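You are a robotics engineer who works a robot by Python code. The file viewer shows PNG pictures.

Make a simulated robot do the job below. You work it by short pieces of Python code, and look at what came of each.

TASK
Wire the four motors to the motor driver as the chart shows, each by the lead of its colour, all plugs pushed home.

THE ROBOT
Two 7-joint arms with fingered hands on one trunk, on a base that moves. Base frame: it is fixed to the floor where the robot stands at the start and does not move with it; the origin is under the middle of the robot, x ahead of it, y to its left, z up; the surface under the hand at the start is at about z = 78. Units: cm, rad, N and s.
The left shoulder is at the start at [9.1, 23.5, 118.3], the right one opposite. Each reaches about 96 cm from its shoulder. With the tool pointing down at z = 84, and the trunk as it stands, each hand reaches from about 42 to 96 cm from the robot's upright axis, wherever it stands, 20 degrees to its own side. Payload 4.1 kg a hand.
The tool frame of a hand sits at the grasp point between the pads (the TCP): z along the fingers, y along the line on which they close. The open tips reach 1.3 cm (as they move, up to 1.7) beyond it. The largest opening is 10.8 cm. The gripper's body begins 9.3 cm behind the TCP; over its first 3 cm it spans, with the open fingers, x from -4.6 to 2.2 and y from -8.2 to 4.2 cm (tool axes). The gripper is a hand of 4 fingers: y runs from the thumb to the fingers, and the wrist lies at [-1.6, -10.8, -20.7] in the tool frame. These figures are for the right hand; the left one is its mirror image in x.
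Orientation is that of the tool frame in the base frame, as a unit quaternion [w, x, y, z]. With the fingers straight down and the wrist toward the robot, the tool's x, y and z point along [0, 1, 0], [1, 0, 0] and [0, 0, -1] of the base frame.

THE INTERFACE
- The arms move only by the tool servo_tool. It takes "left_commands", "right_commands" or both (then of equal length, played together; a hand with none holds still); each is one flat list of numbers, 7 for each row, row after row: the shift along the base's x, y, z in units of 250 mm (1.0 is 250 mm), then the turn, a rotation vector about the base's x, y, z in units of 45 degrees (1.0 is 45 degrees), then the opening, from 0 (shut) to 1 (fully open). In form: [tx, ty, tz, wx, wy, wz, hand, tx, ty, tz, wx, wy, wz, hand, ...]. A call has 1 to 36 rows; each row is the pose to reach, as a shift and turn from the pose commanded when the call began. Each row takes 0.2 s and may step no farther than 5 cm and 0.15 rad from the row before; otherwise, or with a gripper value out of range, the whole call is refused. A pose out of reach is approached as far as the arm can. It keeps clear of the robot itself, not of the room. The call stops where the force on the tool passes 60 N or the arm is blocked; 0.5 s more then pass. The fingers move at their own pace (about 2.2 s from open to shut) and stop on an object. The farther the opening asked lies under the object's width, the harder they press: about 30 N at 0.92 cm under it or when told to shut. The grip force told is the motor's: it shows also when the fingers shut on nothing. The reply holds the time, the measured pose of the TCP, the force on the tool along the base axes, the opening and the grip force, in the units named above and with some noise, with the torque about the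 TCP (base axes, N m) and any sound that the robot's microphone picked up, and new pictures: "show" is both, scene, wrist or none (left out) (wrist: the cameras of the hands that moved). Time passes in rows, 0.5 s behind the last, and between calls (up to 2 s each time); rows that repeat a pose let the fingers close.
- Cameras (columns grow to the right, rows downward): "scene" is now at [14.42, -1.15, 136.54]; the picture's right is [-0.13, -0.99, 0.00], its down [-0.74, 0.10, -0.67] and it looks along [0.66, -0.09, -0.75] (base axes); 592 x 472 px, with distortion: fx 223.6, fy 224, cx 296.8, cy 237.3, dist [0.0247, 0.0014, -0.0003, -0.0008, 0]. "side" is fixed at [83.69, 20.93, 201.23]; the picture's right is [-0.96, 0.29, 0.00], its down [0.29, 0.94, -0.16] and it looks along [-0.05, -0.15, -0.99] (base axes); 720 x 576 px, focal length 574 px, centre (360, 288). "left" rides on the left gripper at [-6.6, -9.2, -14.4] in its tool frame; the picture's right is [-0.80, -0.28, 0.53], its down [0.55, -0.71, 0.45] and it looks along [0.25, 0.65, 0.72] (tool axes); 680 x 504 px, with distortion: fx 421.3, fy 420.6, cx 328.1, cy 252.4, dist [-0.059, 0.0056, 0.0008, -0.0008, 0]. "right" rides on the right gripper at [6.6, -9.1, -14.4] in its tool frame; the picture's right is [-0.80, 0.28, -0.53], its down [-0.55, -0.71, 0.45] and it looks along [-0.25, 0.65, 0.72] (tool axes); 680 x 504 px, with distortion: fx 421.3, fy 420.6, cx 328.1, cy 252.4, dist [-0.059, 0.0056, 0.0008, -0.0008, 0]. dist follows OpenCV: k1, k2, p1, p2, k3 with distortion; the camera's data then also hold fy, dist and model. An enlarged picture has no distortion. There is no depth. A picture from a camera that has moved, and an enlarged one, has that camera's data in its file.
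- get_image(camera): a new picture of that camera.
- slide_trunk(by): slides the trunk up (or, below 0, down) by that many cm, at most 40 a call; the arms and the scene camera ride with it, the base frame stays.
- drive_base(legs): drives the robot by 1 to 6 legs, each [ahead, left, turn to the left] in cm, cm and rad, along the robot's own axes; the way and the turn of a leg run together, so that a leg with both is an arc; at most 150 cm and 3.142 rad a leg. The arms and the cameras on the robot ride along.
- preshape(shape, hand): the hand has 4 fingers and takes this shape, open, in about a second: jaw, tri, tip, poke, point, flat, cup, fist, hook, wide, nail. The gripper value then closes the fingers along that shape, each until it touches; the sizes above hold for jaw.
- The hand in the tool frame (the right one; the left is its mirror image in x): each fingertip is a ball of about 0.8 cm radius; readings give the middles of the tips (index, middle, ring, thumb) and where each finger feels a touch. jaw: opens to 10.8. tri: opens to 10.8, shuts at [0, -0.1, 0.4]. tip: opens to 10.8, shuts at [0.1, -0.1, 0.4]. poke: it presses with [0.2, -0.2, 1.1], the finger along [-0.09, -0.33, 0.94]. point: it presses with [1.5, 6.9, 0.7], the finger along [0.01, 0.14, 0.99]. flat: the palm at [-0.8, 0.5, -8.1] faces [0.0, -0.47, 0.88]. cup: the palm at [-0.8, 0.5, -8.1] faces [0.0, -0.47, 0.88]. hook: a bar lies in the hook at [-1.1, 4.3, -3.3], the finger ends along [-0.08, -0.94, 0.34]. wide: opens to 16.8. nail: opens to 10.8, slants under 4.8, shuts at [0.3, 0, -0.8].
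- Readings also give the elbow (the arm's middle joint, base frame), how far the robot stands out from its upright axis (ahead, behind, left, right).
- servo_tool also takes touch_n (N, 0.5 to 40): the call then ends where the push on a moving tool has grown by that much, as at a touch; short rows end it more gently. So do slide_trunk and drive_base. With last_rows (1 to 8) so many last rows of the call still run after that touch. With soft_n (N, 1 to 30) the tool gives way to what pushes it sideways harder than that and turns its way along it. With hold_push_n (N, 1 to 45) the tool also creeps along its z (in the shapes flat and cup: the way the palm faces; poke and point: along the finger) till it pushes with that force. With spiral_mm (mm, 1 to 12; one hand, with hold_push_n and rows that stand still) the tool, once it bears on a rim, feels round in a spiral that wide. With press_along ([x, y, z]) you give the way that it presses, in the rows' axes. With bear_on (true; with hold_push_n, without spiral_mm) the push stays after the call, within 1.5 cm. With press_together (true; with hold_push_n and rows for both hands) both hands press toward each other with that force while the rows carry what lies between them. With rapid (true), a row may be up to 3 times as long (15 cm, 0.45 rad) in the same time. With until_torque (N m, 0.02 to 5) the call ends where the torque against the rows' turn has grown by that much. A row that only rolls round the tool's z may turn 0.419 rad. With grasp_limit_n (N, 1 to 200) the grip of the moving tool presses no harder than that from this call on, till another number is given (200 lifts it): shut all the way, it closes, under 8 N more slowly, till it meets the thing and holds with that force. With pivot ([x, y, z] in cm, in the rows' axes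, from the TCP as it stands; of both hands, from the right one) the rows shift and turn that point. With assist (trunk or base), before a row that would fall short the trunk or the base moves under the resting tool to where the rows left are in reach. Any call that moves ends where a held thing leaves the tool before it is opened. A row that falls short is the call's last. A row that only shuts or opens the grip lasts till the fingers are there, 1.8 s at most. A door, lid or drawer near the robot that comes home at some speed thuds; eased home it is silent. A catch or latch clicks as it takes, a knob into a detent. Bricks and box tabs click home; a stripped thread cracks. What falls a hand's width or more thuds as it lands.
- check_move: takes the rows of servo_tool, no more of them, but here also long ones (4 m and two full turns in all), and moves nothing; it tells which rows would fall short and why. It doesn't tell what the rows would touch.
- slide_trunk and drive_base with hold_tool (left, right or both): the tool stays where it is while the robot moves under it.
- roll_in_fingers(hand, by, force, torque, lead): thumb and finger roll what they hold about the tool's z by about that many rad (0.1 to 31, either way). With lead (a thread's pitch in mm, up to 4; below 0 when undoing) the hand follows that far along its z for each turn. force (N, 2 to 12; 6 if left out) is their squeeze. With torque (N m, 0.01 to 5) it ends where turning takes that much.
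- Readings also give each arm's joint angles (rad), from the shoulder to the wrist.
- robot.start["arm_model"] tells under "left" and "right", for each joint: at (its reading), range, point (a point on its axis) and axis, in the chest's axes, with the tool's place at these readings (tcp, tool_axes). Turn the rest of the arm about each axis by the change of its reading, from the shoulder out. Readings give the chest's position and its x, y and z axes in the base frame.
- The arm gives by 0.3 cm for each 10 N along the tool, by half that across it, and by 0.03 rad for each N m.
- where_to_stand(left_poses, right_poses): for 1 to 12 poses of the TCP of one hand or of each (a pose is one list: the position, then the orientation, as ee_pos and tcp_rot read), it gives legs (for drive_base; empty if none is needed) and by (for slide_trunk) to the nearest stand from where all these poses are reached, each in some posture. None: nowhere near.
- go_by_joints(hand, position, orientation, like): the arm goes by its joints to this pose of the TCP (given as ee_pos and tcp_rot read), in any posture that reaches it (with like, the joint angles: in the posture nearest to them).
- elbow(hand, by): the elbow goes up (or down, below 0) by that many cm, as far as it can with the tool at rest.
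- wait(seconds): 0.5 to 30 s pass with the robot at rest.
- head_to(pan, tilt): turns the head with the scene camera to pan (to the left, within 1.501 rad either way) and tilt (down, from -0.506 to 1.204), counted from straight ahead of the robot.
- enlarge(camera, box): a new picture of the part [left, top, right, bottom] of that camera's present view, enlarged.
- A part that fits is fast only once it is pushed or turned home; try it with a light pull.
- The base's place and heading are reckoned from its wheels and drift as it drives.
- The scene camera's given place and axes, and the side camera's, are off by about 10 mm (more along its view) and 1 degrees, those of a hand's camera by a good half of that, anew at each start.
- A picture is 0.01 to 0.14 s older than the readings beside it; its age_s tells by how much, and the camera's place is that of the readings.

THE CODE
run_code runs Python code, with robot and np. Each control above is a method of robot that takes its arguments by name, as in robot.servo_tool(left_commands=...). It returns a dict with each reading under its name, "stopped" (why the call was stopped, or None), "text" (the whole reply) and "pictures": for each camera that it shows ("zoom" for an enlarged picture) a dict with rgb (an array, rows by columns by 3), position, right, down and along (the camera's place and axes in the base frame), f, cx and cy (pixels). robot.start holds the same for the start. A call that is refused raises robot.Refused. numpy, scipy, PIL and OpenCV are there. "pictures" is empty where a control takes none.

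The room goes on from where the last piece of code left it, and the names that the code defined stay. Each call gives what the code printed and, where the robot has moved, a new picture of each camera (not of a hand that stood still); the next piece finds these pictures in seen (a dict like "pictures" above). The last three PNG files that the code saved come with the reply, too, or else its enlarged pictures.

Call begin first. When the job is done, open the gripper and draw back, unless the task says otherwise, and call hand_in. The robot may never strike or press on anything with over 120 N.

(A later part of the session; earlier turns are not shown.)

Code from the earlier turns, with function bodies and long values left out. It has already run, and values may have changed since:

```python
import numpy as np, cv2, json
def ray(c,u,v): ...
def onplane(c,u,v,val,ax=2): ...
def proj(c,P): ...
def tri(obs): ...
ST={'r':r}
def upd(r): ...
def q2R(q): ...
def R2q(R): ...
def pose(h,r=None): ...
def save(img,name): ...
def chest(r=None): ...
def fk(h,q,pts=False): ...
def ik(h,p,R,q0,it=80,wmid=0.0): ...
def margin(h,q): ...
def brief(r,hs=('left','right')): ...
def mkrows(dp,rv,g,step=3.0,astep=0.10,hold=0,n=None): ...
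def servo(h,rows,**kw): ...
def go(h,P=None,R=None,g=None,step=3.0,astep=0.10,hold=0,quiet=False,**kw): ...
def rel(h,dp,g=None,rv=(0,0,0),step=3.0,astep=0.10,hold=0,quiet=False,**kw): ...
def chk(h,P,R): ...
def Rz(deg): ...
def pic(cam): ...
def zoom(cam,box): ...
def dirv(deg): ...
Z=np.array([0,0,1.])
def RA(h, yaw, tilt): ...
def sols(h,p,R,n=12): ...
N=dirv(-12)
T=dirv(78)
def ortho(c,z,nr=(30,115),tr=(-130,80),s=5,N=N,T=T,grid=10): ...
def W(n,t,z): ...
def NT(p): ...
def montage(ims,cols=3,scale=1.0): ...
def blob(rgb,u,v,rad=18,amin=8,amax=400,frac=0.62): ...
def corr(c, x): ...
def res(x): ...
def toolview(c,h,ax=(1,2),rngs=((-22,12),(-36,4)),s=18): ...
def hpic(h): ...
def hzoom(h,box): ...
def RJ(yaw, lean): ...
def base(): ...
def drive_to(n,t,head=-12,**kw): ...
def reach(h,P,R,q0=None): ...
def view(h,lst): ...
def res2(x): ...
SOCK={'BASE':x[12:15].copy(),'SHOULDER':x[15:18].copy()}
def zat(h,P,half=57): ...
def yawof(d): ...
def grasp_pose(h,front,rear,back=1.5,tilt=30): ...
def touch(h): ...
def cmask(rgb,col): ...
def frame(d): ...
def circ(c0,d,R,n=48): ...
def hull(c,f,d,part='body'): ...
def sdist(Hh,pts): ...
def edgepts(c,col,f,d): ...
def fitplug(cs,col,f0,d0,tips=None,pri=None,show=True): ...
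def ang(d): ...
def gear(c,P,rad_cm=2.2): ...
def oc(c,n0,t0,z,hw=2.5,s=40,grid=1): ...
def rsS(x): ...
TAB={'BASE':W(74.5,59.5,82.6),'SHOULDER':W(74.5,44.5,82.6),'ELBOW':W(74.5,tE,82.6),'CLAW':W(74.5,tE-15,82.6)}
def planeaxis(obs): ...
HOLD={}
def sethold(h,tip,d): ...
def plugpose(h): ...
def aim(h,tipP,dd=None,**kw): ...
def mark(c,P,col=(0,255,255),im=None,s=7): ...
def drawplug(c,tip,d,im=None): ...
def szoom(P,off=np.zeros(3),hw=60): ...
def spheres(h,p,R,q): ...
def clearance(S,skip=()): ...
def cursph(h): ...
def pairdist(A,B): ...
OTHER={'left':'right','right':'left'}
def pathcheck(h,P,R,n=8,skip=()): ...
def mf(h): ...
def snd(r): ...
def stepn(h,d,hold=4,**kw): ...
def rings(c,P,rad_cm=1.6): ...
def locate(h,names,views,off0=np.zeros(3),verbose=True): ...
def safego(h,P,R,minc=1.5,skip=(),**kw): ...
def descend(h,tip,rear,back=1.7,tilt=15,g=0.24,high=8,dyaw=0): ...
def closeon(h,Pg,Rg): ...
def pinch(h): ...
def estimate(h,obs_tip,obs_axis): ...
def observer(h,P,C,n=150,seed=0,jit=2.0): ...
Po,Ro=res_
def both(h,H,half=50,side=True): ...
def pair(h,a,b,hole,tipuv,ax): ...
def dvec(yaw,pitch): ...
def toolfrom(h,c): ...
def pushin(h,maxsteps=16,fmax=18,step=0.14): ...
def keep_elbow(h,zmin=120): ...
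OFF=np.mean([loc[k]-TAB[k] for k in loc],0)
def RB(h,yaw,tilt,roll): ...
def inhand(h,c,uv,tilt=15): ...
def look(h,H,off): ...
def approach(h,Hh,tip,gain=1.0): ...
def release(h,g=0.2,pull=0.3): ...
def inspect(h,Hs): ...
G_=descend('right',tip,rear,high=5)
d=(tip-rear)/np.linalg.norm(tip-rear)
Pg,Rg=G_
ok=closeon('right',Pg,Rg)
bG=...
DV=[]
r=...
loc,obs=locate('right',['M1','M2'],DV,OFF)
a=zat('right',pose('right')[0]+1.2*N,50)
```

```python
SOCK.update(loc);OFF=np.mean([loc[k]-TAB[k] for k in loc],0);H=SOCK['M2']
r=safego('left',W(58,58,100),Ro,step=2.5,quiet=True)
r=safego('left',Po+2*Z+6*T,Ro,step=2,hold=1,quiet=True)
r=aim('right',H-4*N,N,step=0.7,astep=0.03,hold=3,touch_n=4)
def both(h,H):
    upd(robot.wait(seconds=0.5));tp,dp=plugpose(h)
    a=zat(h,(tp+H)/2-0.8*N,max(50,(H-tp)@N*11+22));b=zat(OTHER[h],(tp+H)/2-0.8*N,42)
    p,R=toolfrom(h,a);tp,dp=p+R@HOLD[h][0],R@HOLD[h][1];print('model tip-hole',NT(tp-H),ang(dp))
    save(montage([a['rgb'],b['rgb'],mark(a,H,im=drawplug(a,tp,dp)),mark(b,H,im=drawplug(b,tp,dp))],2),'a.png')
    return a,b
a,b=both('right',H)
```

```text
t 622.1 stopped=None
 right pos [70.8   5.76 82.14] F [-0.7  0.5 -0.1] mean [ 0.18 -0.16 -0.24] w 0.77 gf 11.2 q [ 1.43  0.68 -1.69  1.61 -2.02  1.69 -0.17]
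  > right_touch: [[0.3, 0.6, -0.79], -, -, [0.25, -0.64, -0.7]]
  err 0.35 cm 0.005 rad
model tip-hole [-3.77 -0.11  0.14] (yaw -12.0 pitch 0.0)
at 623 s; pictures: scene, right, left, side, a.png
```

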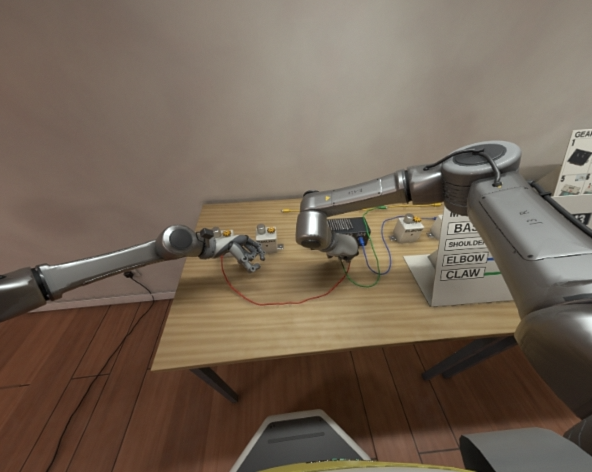

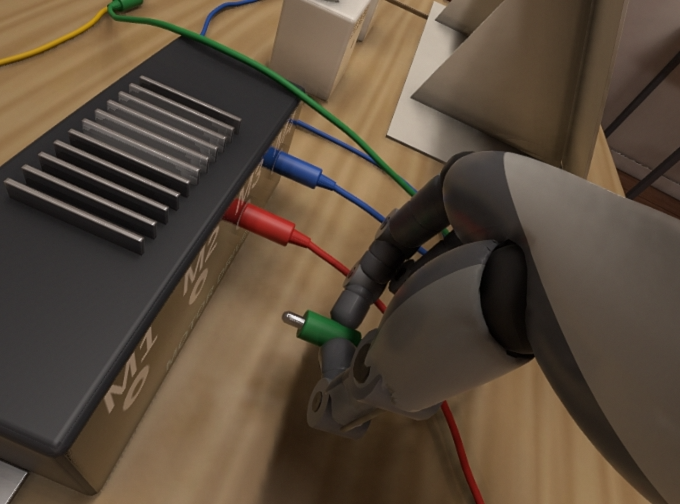

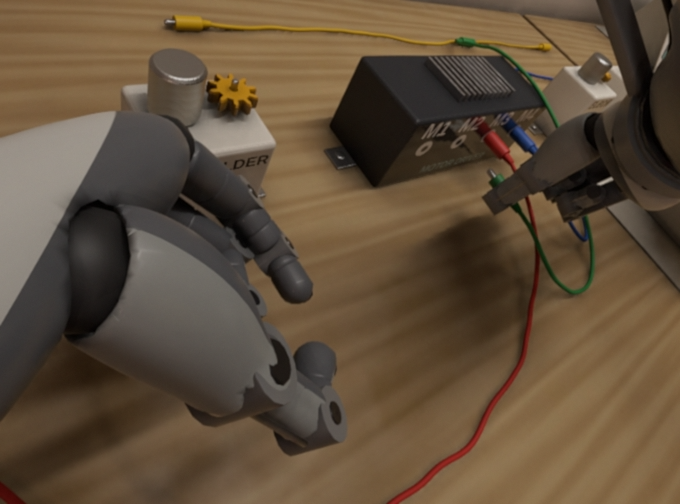

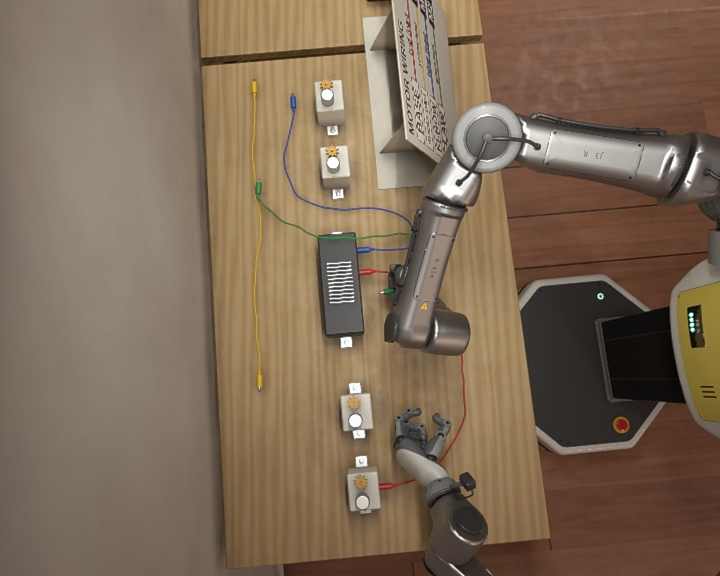

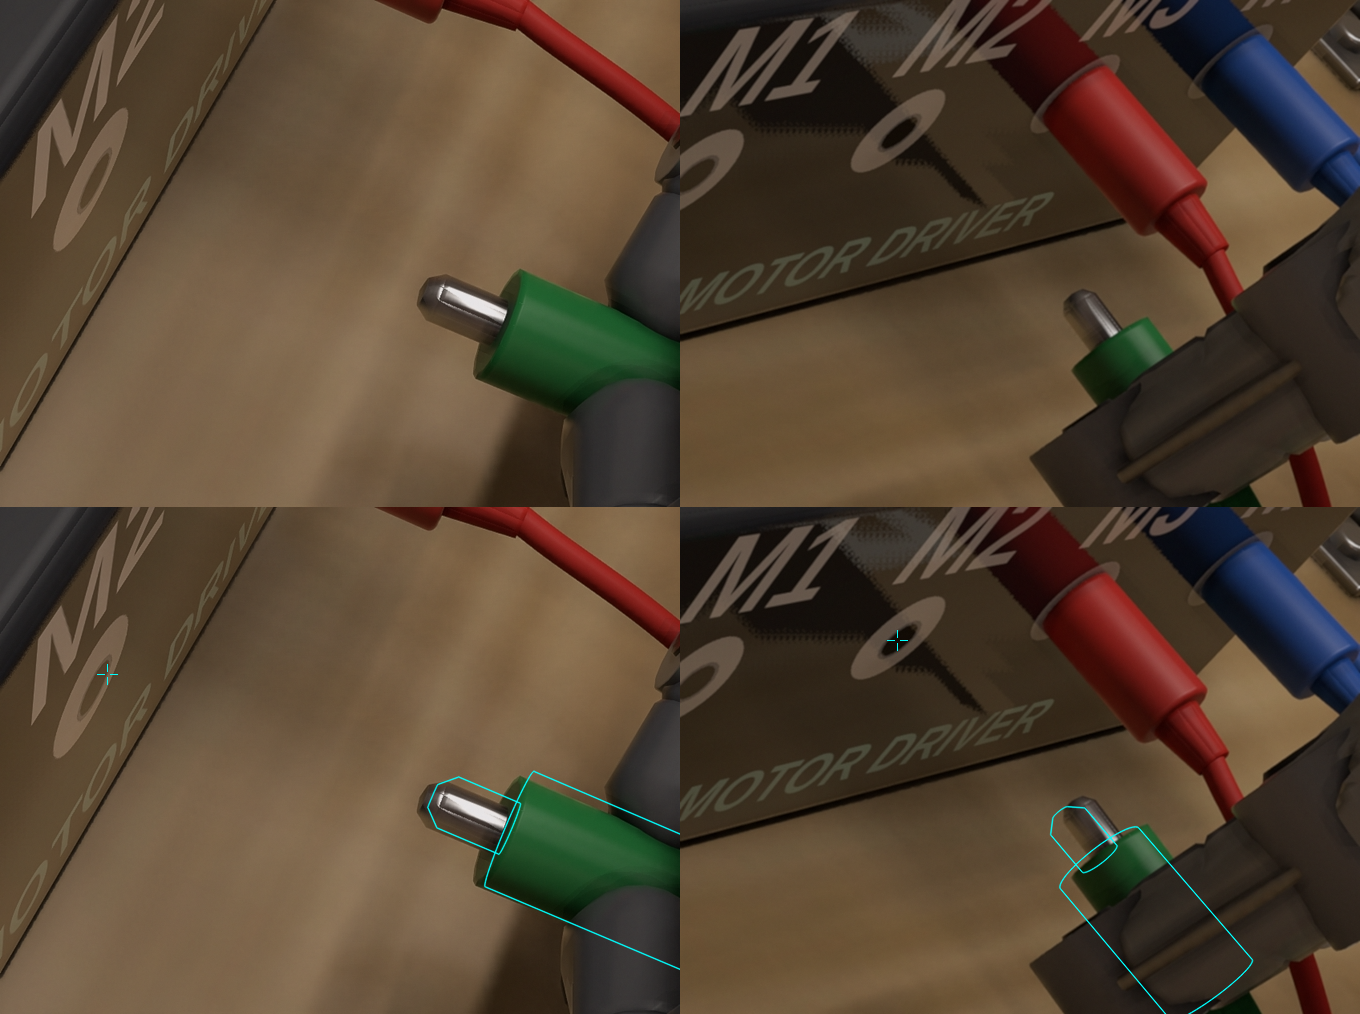

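```python
Hh,tip,d=pair('right',a,b,[(90,180),(218,131)],[(422,292),(394,297)],[((422,292),(600,370)),((394,297),(455,376))])
dl=Hh-tip;dn=dl@N
r=rel('right',dl-dn*N+(dn-0.9)*N,step=0.4,hold=2,touch_n=3)
H=Hh;a,b=both('right',H)
```

```text
hole [74.53 20.82 82.8 ] [0.08 0.08] tip [70.78 20.62 83.06] [0.12 0.12] tip-hole [-3.75 -0.2   0.26] tool [ 2.85 -0.31 -0.19] (yaw -10.3 pitch 4.0)
pinch [ 0.28 -0.05 -0.7 ] dist 2.64 (yaw -7.2 pitch 3.8)
t 625.3 stopped=None
 right pos [73.58  5.31 81.75] F [ 0.  -0.5  0.1] mean [-0.08 -0.45 -0.3 ] w 0.77 gf 11.3 q [ 1.43  0.65 -1.68  1.5  -2.02  1.66 -0.25]
  > right_touch: [[0.28, 0.6, -0.72], -, -, [0.15, -0.6, -0.69]]
model tip-hole [-0.95 -0.28 -0.2 ] (yaw -12.1 pitch 0.1)
at 626 s; pictures: scene, right, side, a.png
```

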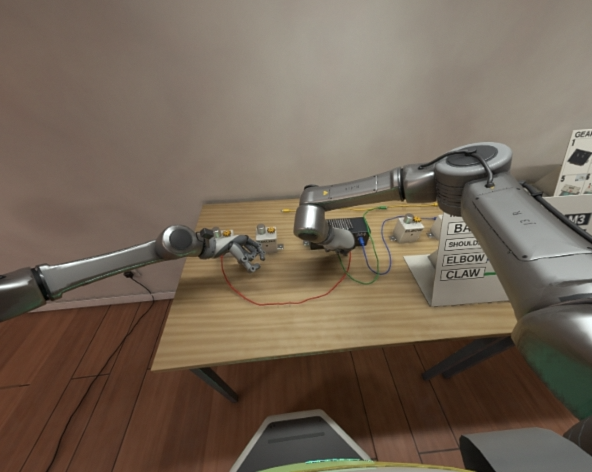

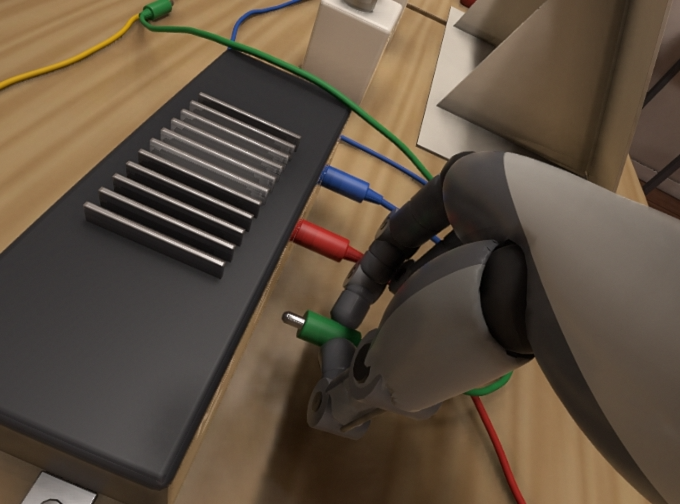

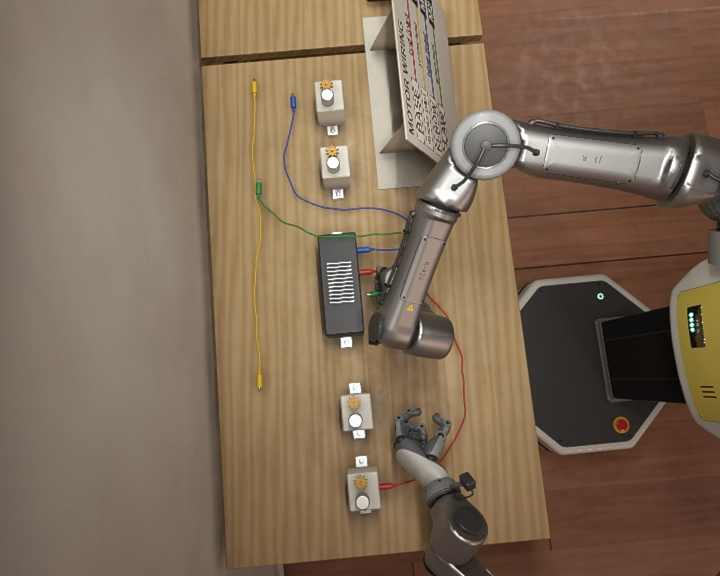

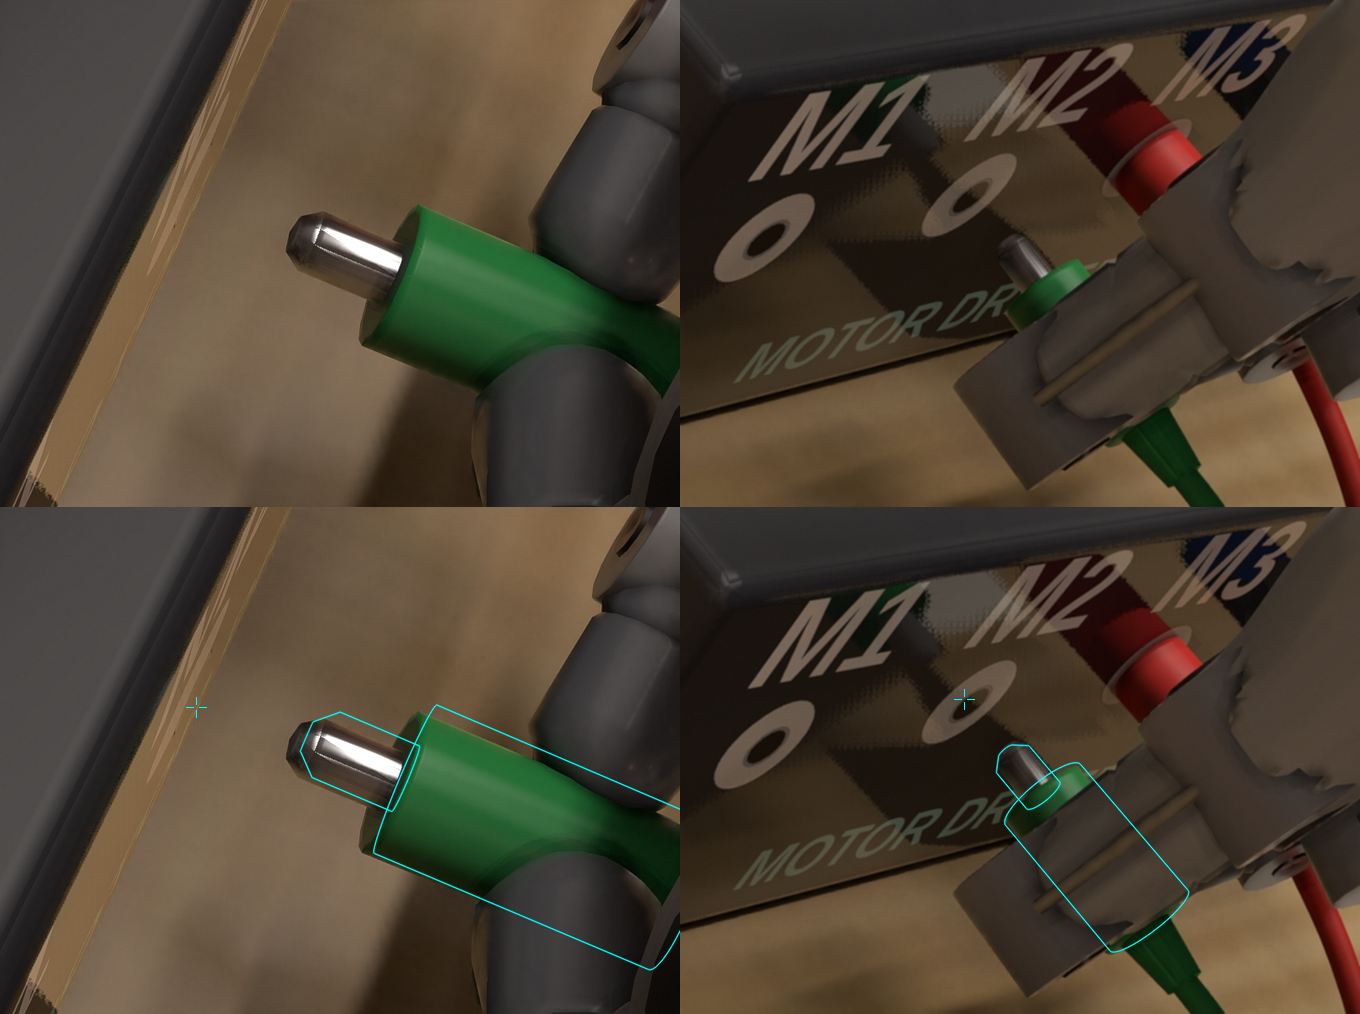

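```python
Hh,tip,d=pair('right',a,b,[(174,212),(290,195)],[(291,235),(326,242)],[((291,235),(490,321)),((326,242),(505,478))])
def level(h,a,tip,d,gain=0.8):
    p,R=toolfrom(h,a);ax=np.cross(d,N)*gain;ax=np.clip(ax,-0.1,0.1)
    return rel(h,np.zeros(3),rv=ax,astep=0.03,hold=1,pivot=[float(x) for x in tip-p],quiet=True)
r=level('right',a,tip,d)
a,b=both('right',H)
```

```text
hole [74.53 20.93 82.82] [0.14 0.14] tip [73.62 20.63 82.64] [0.07 0.07] tip-hole [-0.91 -0.3  -0.18] tool [ 2.88 -0.19 -0.14] (yaw -9.8 pitch 4.6)
pinch [ 0.21  0.01 -0.71] dist 2.74 (yaw -8.8 pitch 3.0)
model tip-hole [-1.09 -0.32 -0.4 ] (yaw -13.7 pitch -3.7)
at 627 s; pictures: scene, right, side, a.png
```

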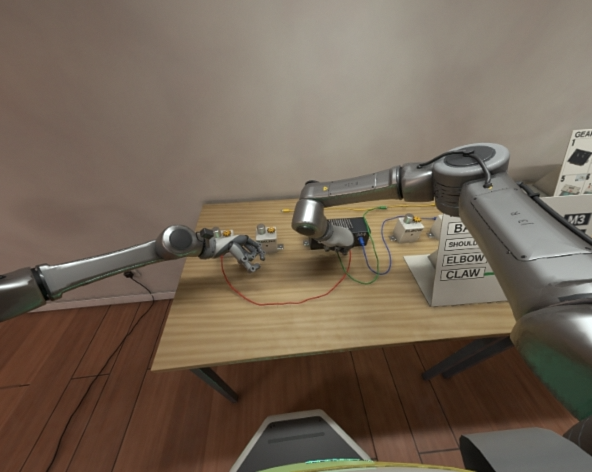

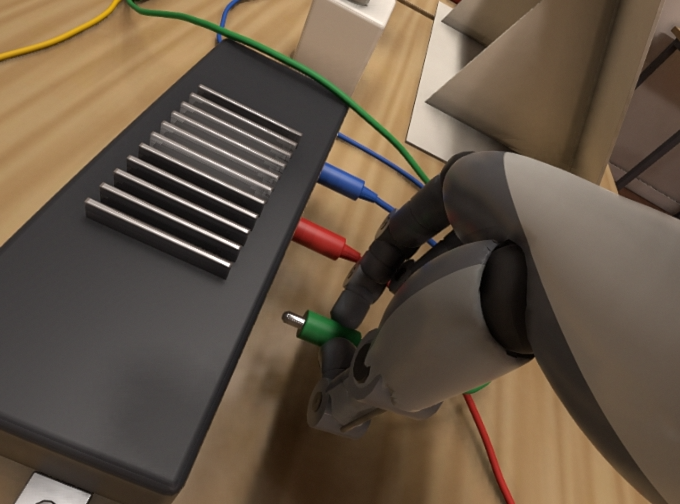

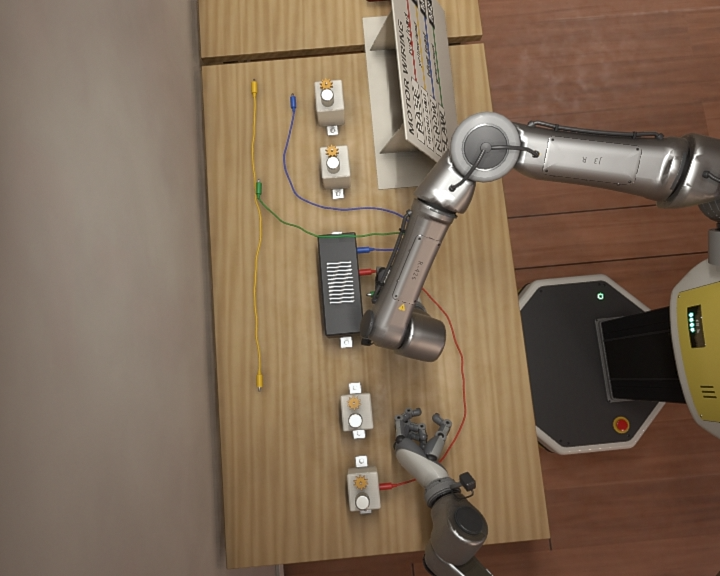

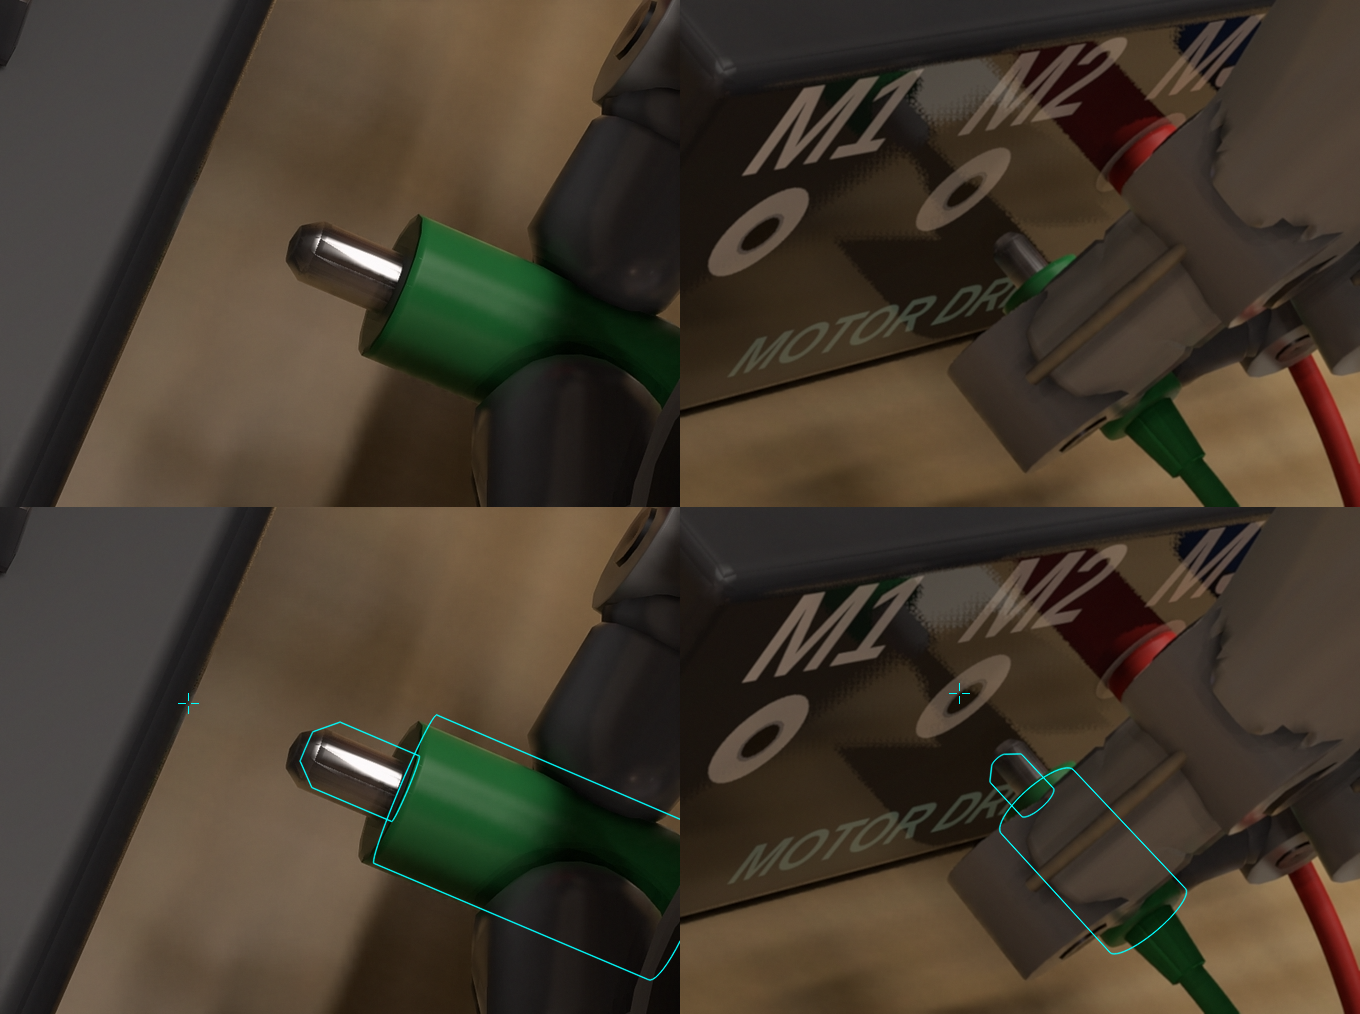

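```python
s_=szoom(H-1*N-3*T,OFF)
save(cv2.resize(s_['rgb'][80:460,250:550],None,fx=2.5,fy=2.5,interpolation=cv2.INTER_CUBIC),'a.png')
```

```text
at 627 s; pictures: a.png
```

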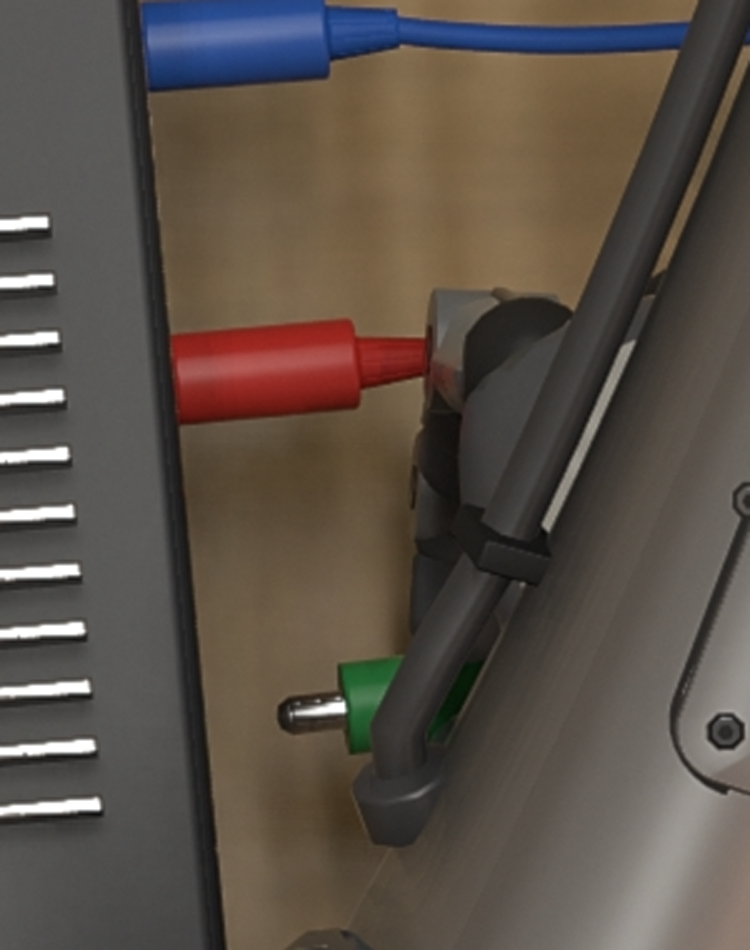

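```python
r=rel('right',0.5*N-0.08*T+0.05*Z,step=0.25,hold=2,touch_n=3)
if not r['stopped']: r=rel('right',1.0*N,step=0.1,touch_n=3)
a,b=both('right',H)
```

```text
t 628.6 stopped=None
 right pos [73.84  5.36 81.88] F [0.2 0.1 0.2] mean [ 0.3  -0.04 -0.12] w 0.77 gf 11.0 q [ 1.43  0.64 -1.67  1.43 -1.97  1.68 -0.32]
  > right_touch: [[0.34, 0.65, -0.75], -, -, [0.22, -0.61, -0.68]]
t 631.1 stopped=stopped in row 10 (right hand): the force on the tool changed by as much as was asked; the commanded pose now lies on the row's line, as far along as the tool got
 right pos [74.83  5.2  81.87] F [1.  0.6 0.6] w 0.58 gf 17.4 q [ 1.43  0.63 -1.67  1.4  -1.97  1.67 -0.34]
  > right_touch: [[0.1, 0.6, -0.47], -, -, [0.12, -0.57, -0.49]]
  > stopped in row 10 (right hand): the force on the tool changed by as much as was asked; the commanded pose now lies on the row's line, as far along as the tool got
model tip-hole [ 0.23 -0.47 -0.25] (yaw -13.6 pitch -3.7)
at 632 s; pictures: scene, right, side, a.png
```

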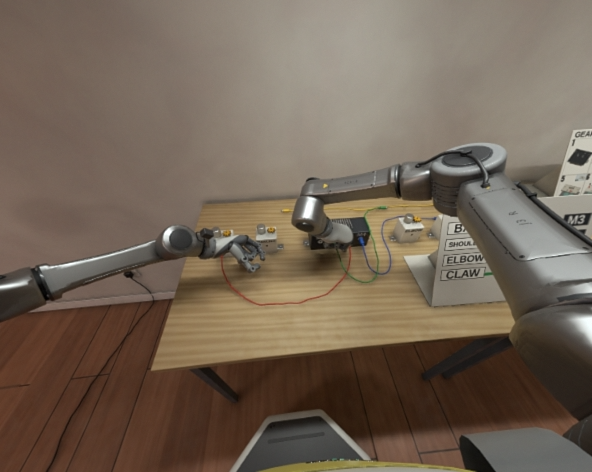

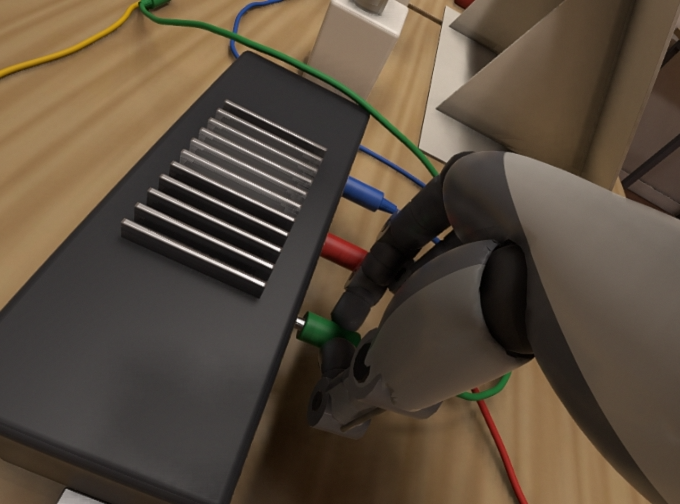

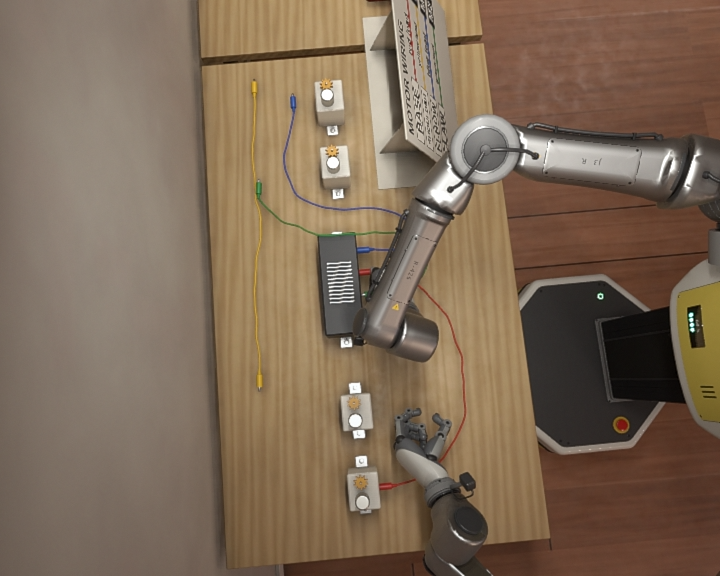

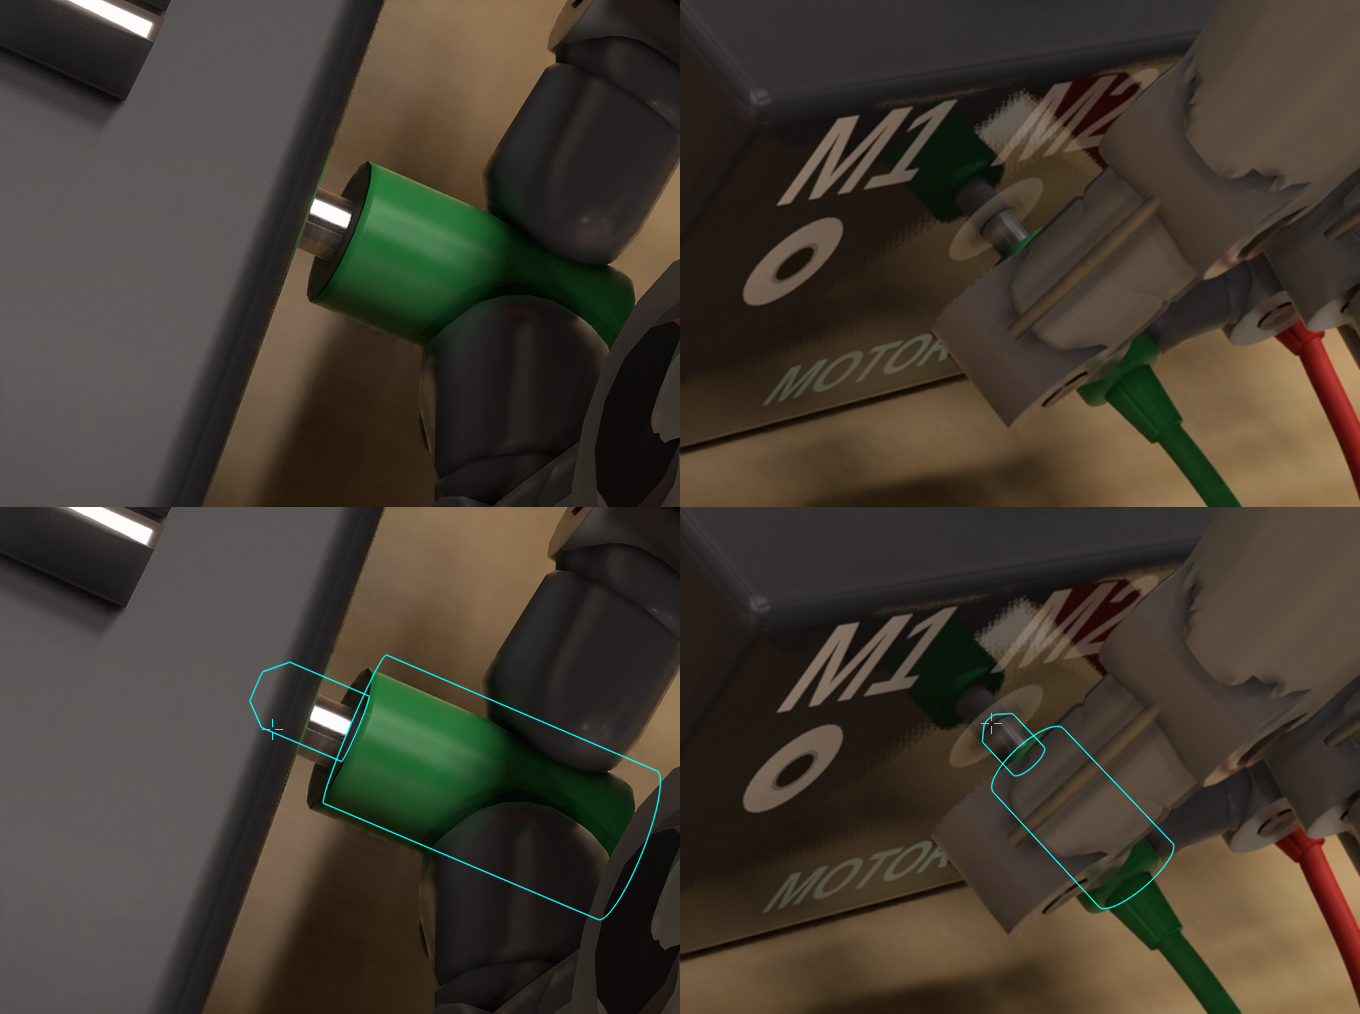

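```python
def pushin(h,maxsteps=20,fmax=24,step=0.14,fend=18):
    snapped=False;n0=pose(h)[0]@N;F=np.zeros(3);after=0
    for i in range(maxsteps):
        lat=np.clip(0.035*F[1:],-0.08,0.08)*(np.abs(F[1:])>0.5)
        st=step if not(snapped and F[0]<-fend) else 0.0
        r=stepn(h,st*N+lat[0]*T+lat[1]*Z,hold=3);F=mf(h)
        if snd(r): snapped=True
        if r['stopped']: break
        if snapped:
            after+=1
            if (F[0]<-fend and after>=3 and np.abs(F[1:]).max()<1.2) or after>=8: break
        elif F[0]<-fmax: break
    print('snapped',snapped,'travel %.2f'%(pose(h)[0]@N-n0));return snapped
ok=pushin('right')
if ok:
    release('right',g=0.2);inspect('right',[H,H-4.8*T])
else: a,b=both('right',H)
```

```text
[72.14 20.66 81.91] F [-2.45  0.33  0.16] w 0.57 gf 24.6 right_touch: [[0.01, 0.57, -0.39], -, -, [0.0, -0.44, -0.34]] []
[72.2  20.63 81.97] F [-4.65  0.62 -0.04] w 0.57 gf 24.9 right_touch: [[0.03, 0.59, -0.37], -, -, [0.03, -0.59, -0.41]] []
[72.18 20.6  82.  ] F [-5.64  0.12  0.26] w 0.56 gf 25.2 right_touch: [[0.15, 0.59, -0.33], -, -, [-0.08, -0.52, -0.44]] []
[72.22 20.56 81.98] F [-7.47  0.06  0.58] w 0.57 gf 25.6 right_touch: [[0.05, 0.55, -0.41], -, -, [0.0, -0.5, -0.49]] []
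[72.38 20.57 82.  ] F [-9.64  0.59  0.39] w 0.57 gf 25.2 right_touch: [[0.11, 0.51, -0.56], -, -, [0.12, -0.41, -0.48]] []
[72.58 20.54 82.17] F [-8.7  -0.05  1.09] w 0.57 gf 25.4 right_touch: [[0.05, 0.64, -0.45], -, -, [0.11, -0.49, -0.45]] []
[72.76 20.65 82.12] F [-8.11  0.48  0.03] w 0.57 gf 25.8 right_touch: [[0.07, 0.58, -0.44], -, -, [0.08, -0.52, -0.47]] ['heard: snap']
[72.81 20.65 82.09] F [-7.96  0.62  1.58] w 0.57 gf 24.7 right_touch: [[0.08, 0.62, -0.49], -, -, [0.14, -0.55, -0.47]] []
[72.83 20.7  81.97] F [-12.12   0.92   0.42] w 0.57 gf 25.2 right_touch: [[0.14, 0.6, -0.48], -, -, [0.0, -0.53, -0.43]] []
[72.87 20.74 81.96] F [-14.81  -0.26   0.47] w 0.57 gf 24.8 right_touch: [[0.1, 0.59, -0.51], -, -, [0.06, -0.42, -0.5]] []
[72.91 20.73 82.03] F [-17.88  -1.33   0.5 ] w 0.57 gf 25.3 right_touch: [[0.14, 0.58, -0.48], -, -, [-0.02, -0.52, -0.41]] []
[72.95 20.72 82.03] F [-20.64  -0.14   0.35] w 0.57 gf 24.5 right_touch: [[0.1, 0.52, -0.52], -, -, [-0.04, -0.48, -0.45]] []
snapped True travel 0.84
[72.94 20.72 82.03] F [-18.87   0.17   0.47] w 0.57 gf 24.4 right_touch: [[0.07, 0.57, -0.49], -, -, [0.06, -0.48, -0.34]] []
[72.93 20.71 82.03] F [-13.11   0.32   0.57] w 0.56 gf 24.7 right_touch: [[0.14, 0.51, -0.4], -, -, [0.03, -0.52, -0.46]] []
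[72.92 20.71 82.04] F [-7.78  0.73  0.5 ] w 0.56 gf 25.1 right_touch: [[0.04, 0.59, -0.49], -, -, [0.04, -0.51, -0.34]] []
[72.84 20.65 82.21] F [-2.25 -0.09  0.35] w 0.6 gf 16.4 right_touch: [[0.18, 0.57, -0.55], -, -, [0.02, -0.45, -0.6]] []
[72.83 20.69 82.26] F [-0.27 -0.63  0.9 ] w 0.49 gf 10.9 right_touch: [[0.14, 0.58, -0.37], -, -, [-0.14, -0.48, -0.37]] []
[]
at 659 s; pictures: scene, right, side, a.png
```

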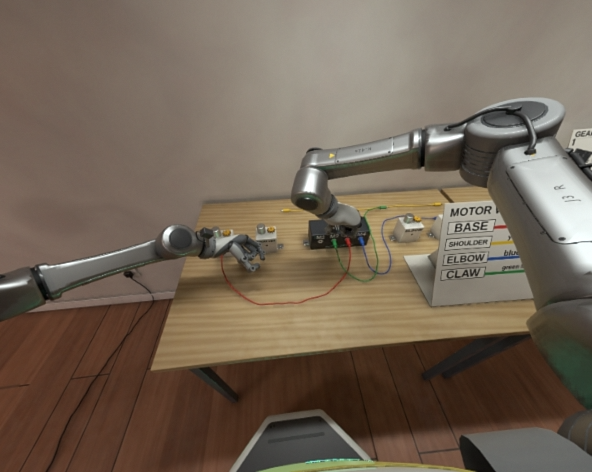

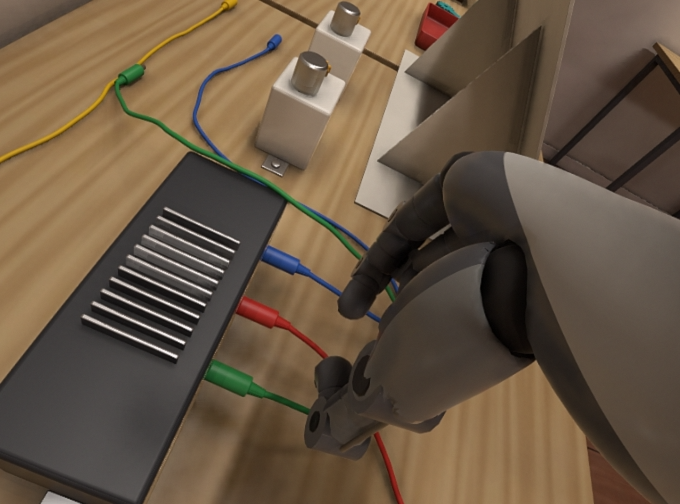

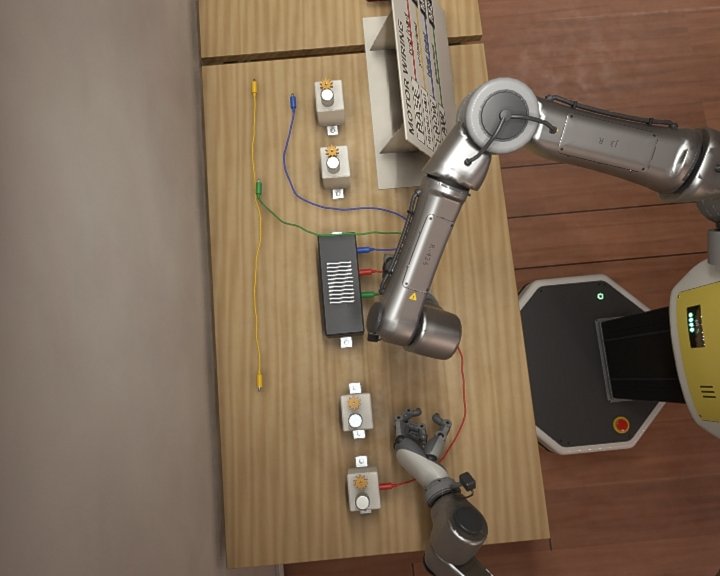

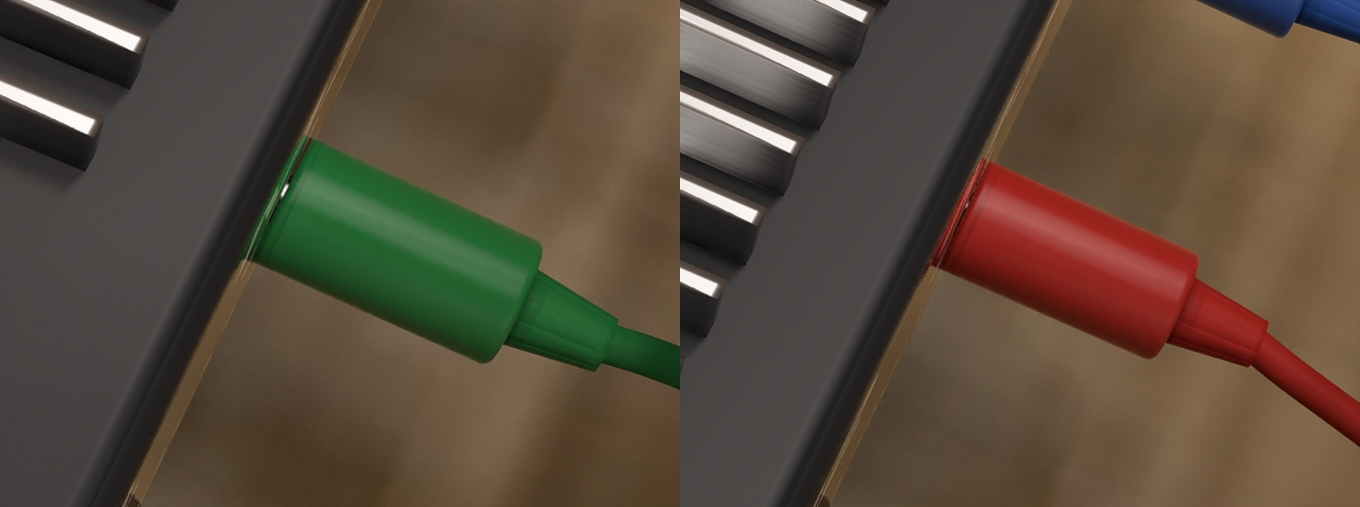

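```python
a=zat('right',W(95,-4,79),45);b=szoom(W(92,-3,79))
save(montage([a['rgb'],b['rgb']],2),'a.png')
```

```text
at 659 s; pictures: a.png
```

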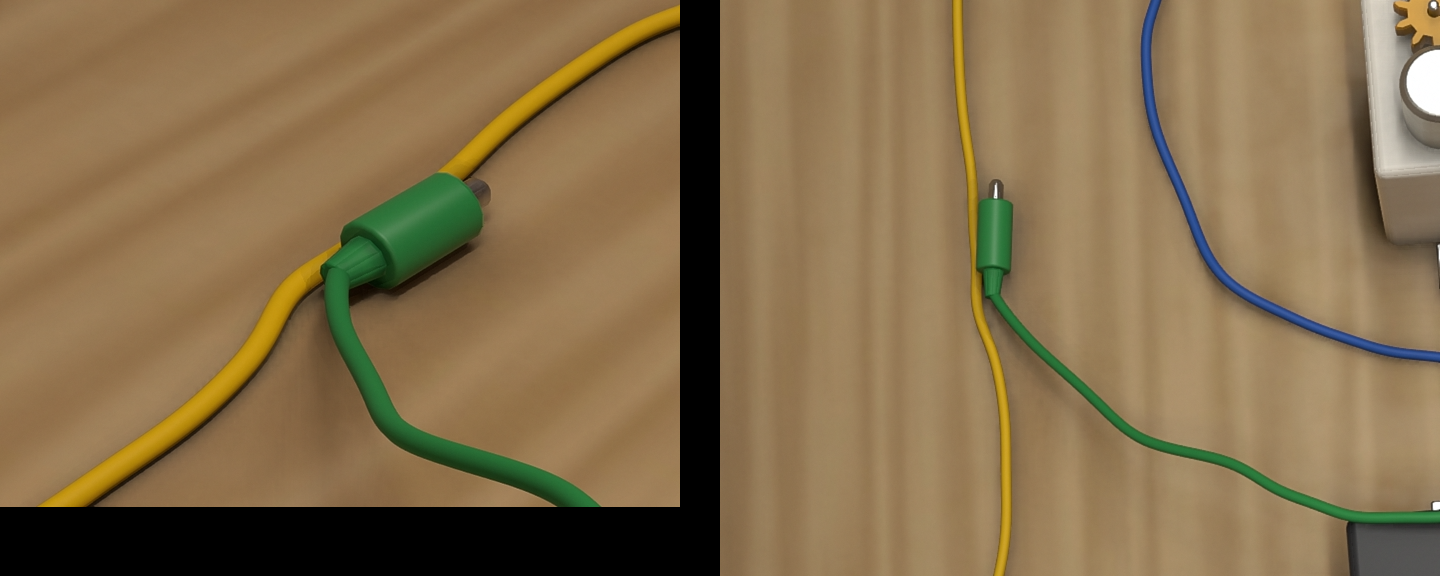

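```python
r=safego('left',W(58,58,102),None,quiet=True)
r=safego('left',W(50,72,118),RA('left',-102,5),quiet=True)
r=safego('right',W(64,20,104),RA('right',20,15),quiet=True)
r=safego('right',W(64,15,116),RA('right',65,10),quiet=True,g=0.24)
r=drive_to(13,42,head=8)
r=safego('right',W(88,33,102),RA('right',78,15),quiet=True)
r=safego('right',W(96.5,33,87),RA('right',78,15),hold=2,step=2,minc=1)
a=zat('right',W(97.7,36.5,78.7),70);save(a['rgb'],'a.png')
```

```text
base [12.39 41.86  0.  ] 7.563042895726867 None
t 675.2 stopped=None
 right pos [101.52  12.23  86.86] F [ 1.   0.1 -0.2] mean [0.28 0.07 0.32] w 2.41 gf 0.0 q [ 1.29  1.15 -1.6   1.24 -1.77  0.55 -2.13]
  err 0.30 cm 0.006 rad
at 675 s; pictures: scene, right, left, side, a.png
```

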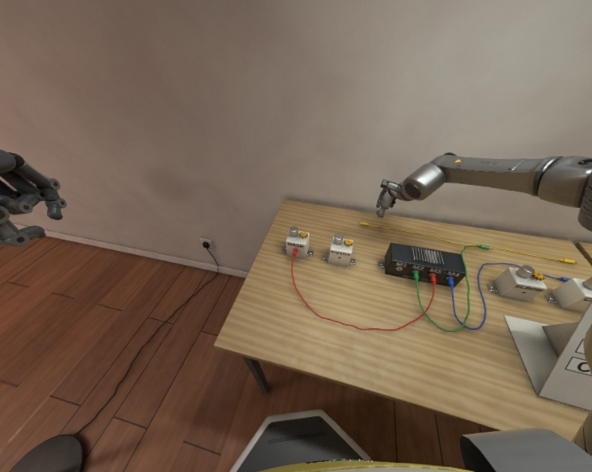

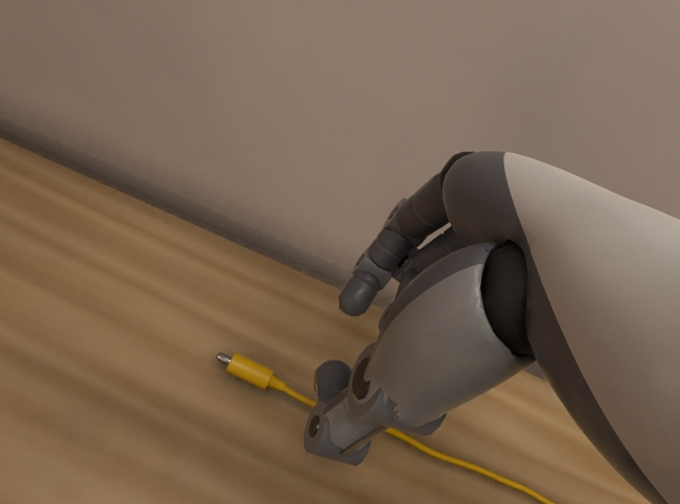

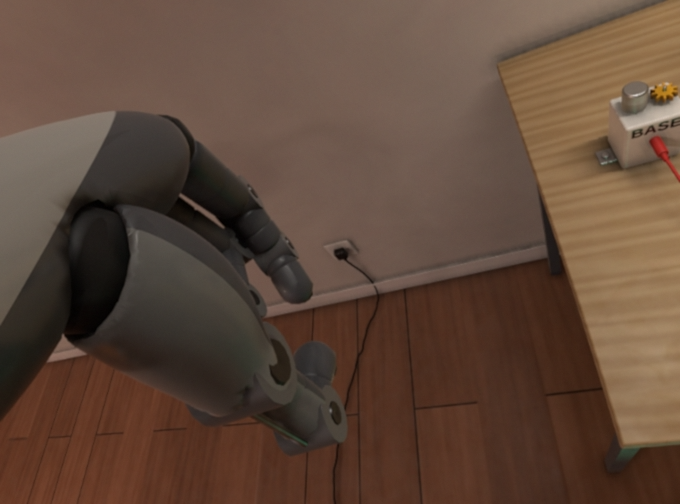

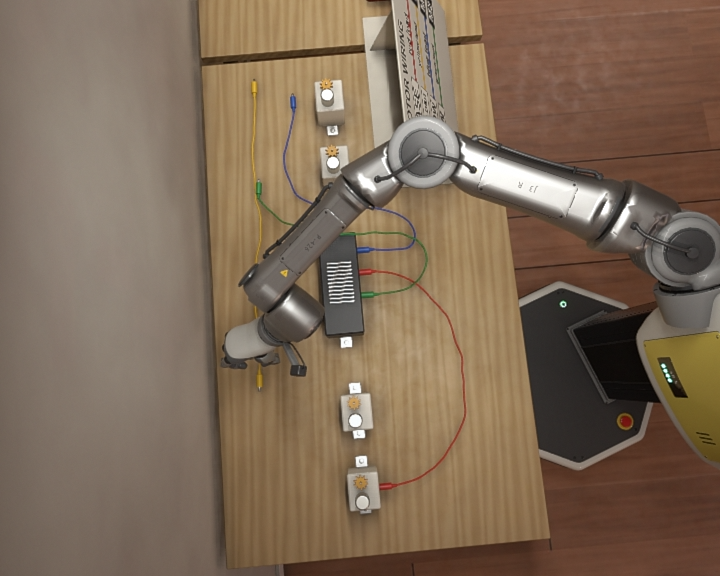

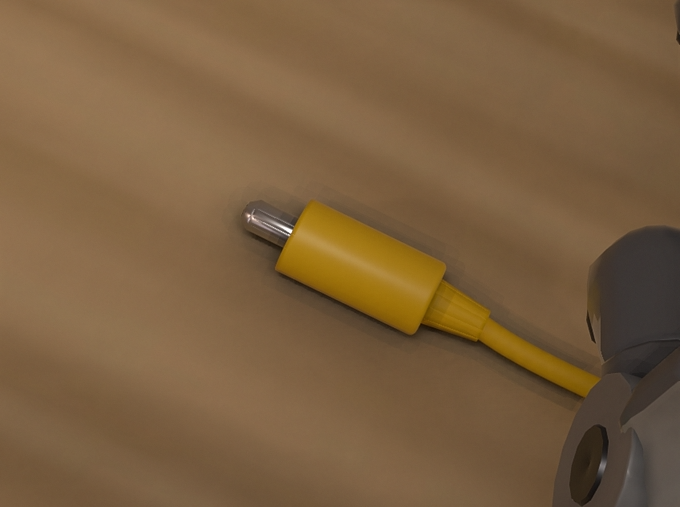

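```python
tip=onplane(a,243,213,78.7);rear=onplane(a,430,300,78.7);print(NT(tip),NT(rear),yawof(tip-rear))
G_=descend('right',tip,rear,high=5);brief(ST['r'],('right',))
d=(tip-rear)/np.linalg.norm(tip-rear)
a=zat('right',tip-1.5*d,70);save(drawplug(a,tip,d),'a.png')
```

```text
[97.57 38.3  78.7 ] [97.45 34.8  78.7 ] 76.08772223697983
t 679.1 stopped=None
 right pos [102.89  14.77  80.35] F [0.  0.3 0. ] mean [-0.02 -0.08 -0.23] w 2.41 gf 0.0 q [ 1.23  1.01 -1.61  1.12 -1.88  0.5  -2.  ]
at 679 s; pictures: scene, right, side, a.png
```

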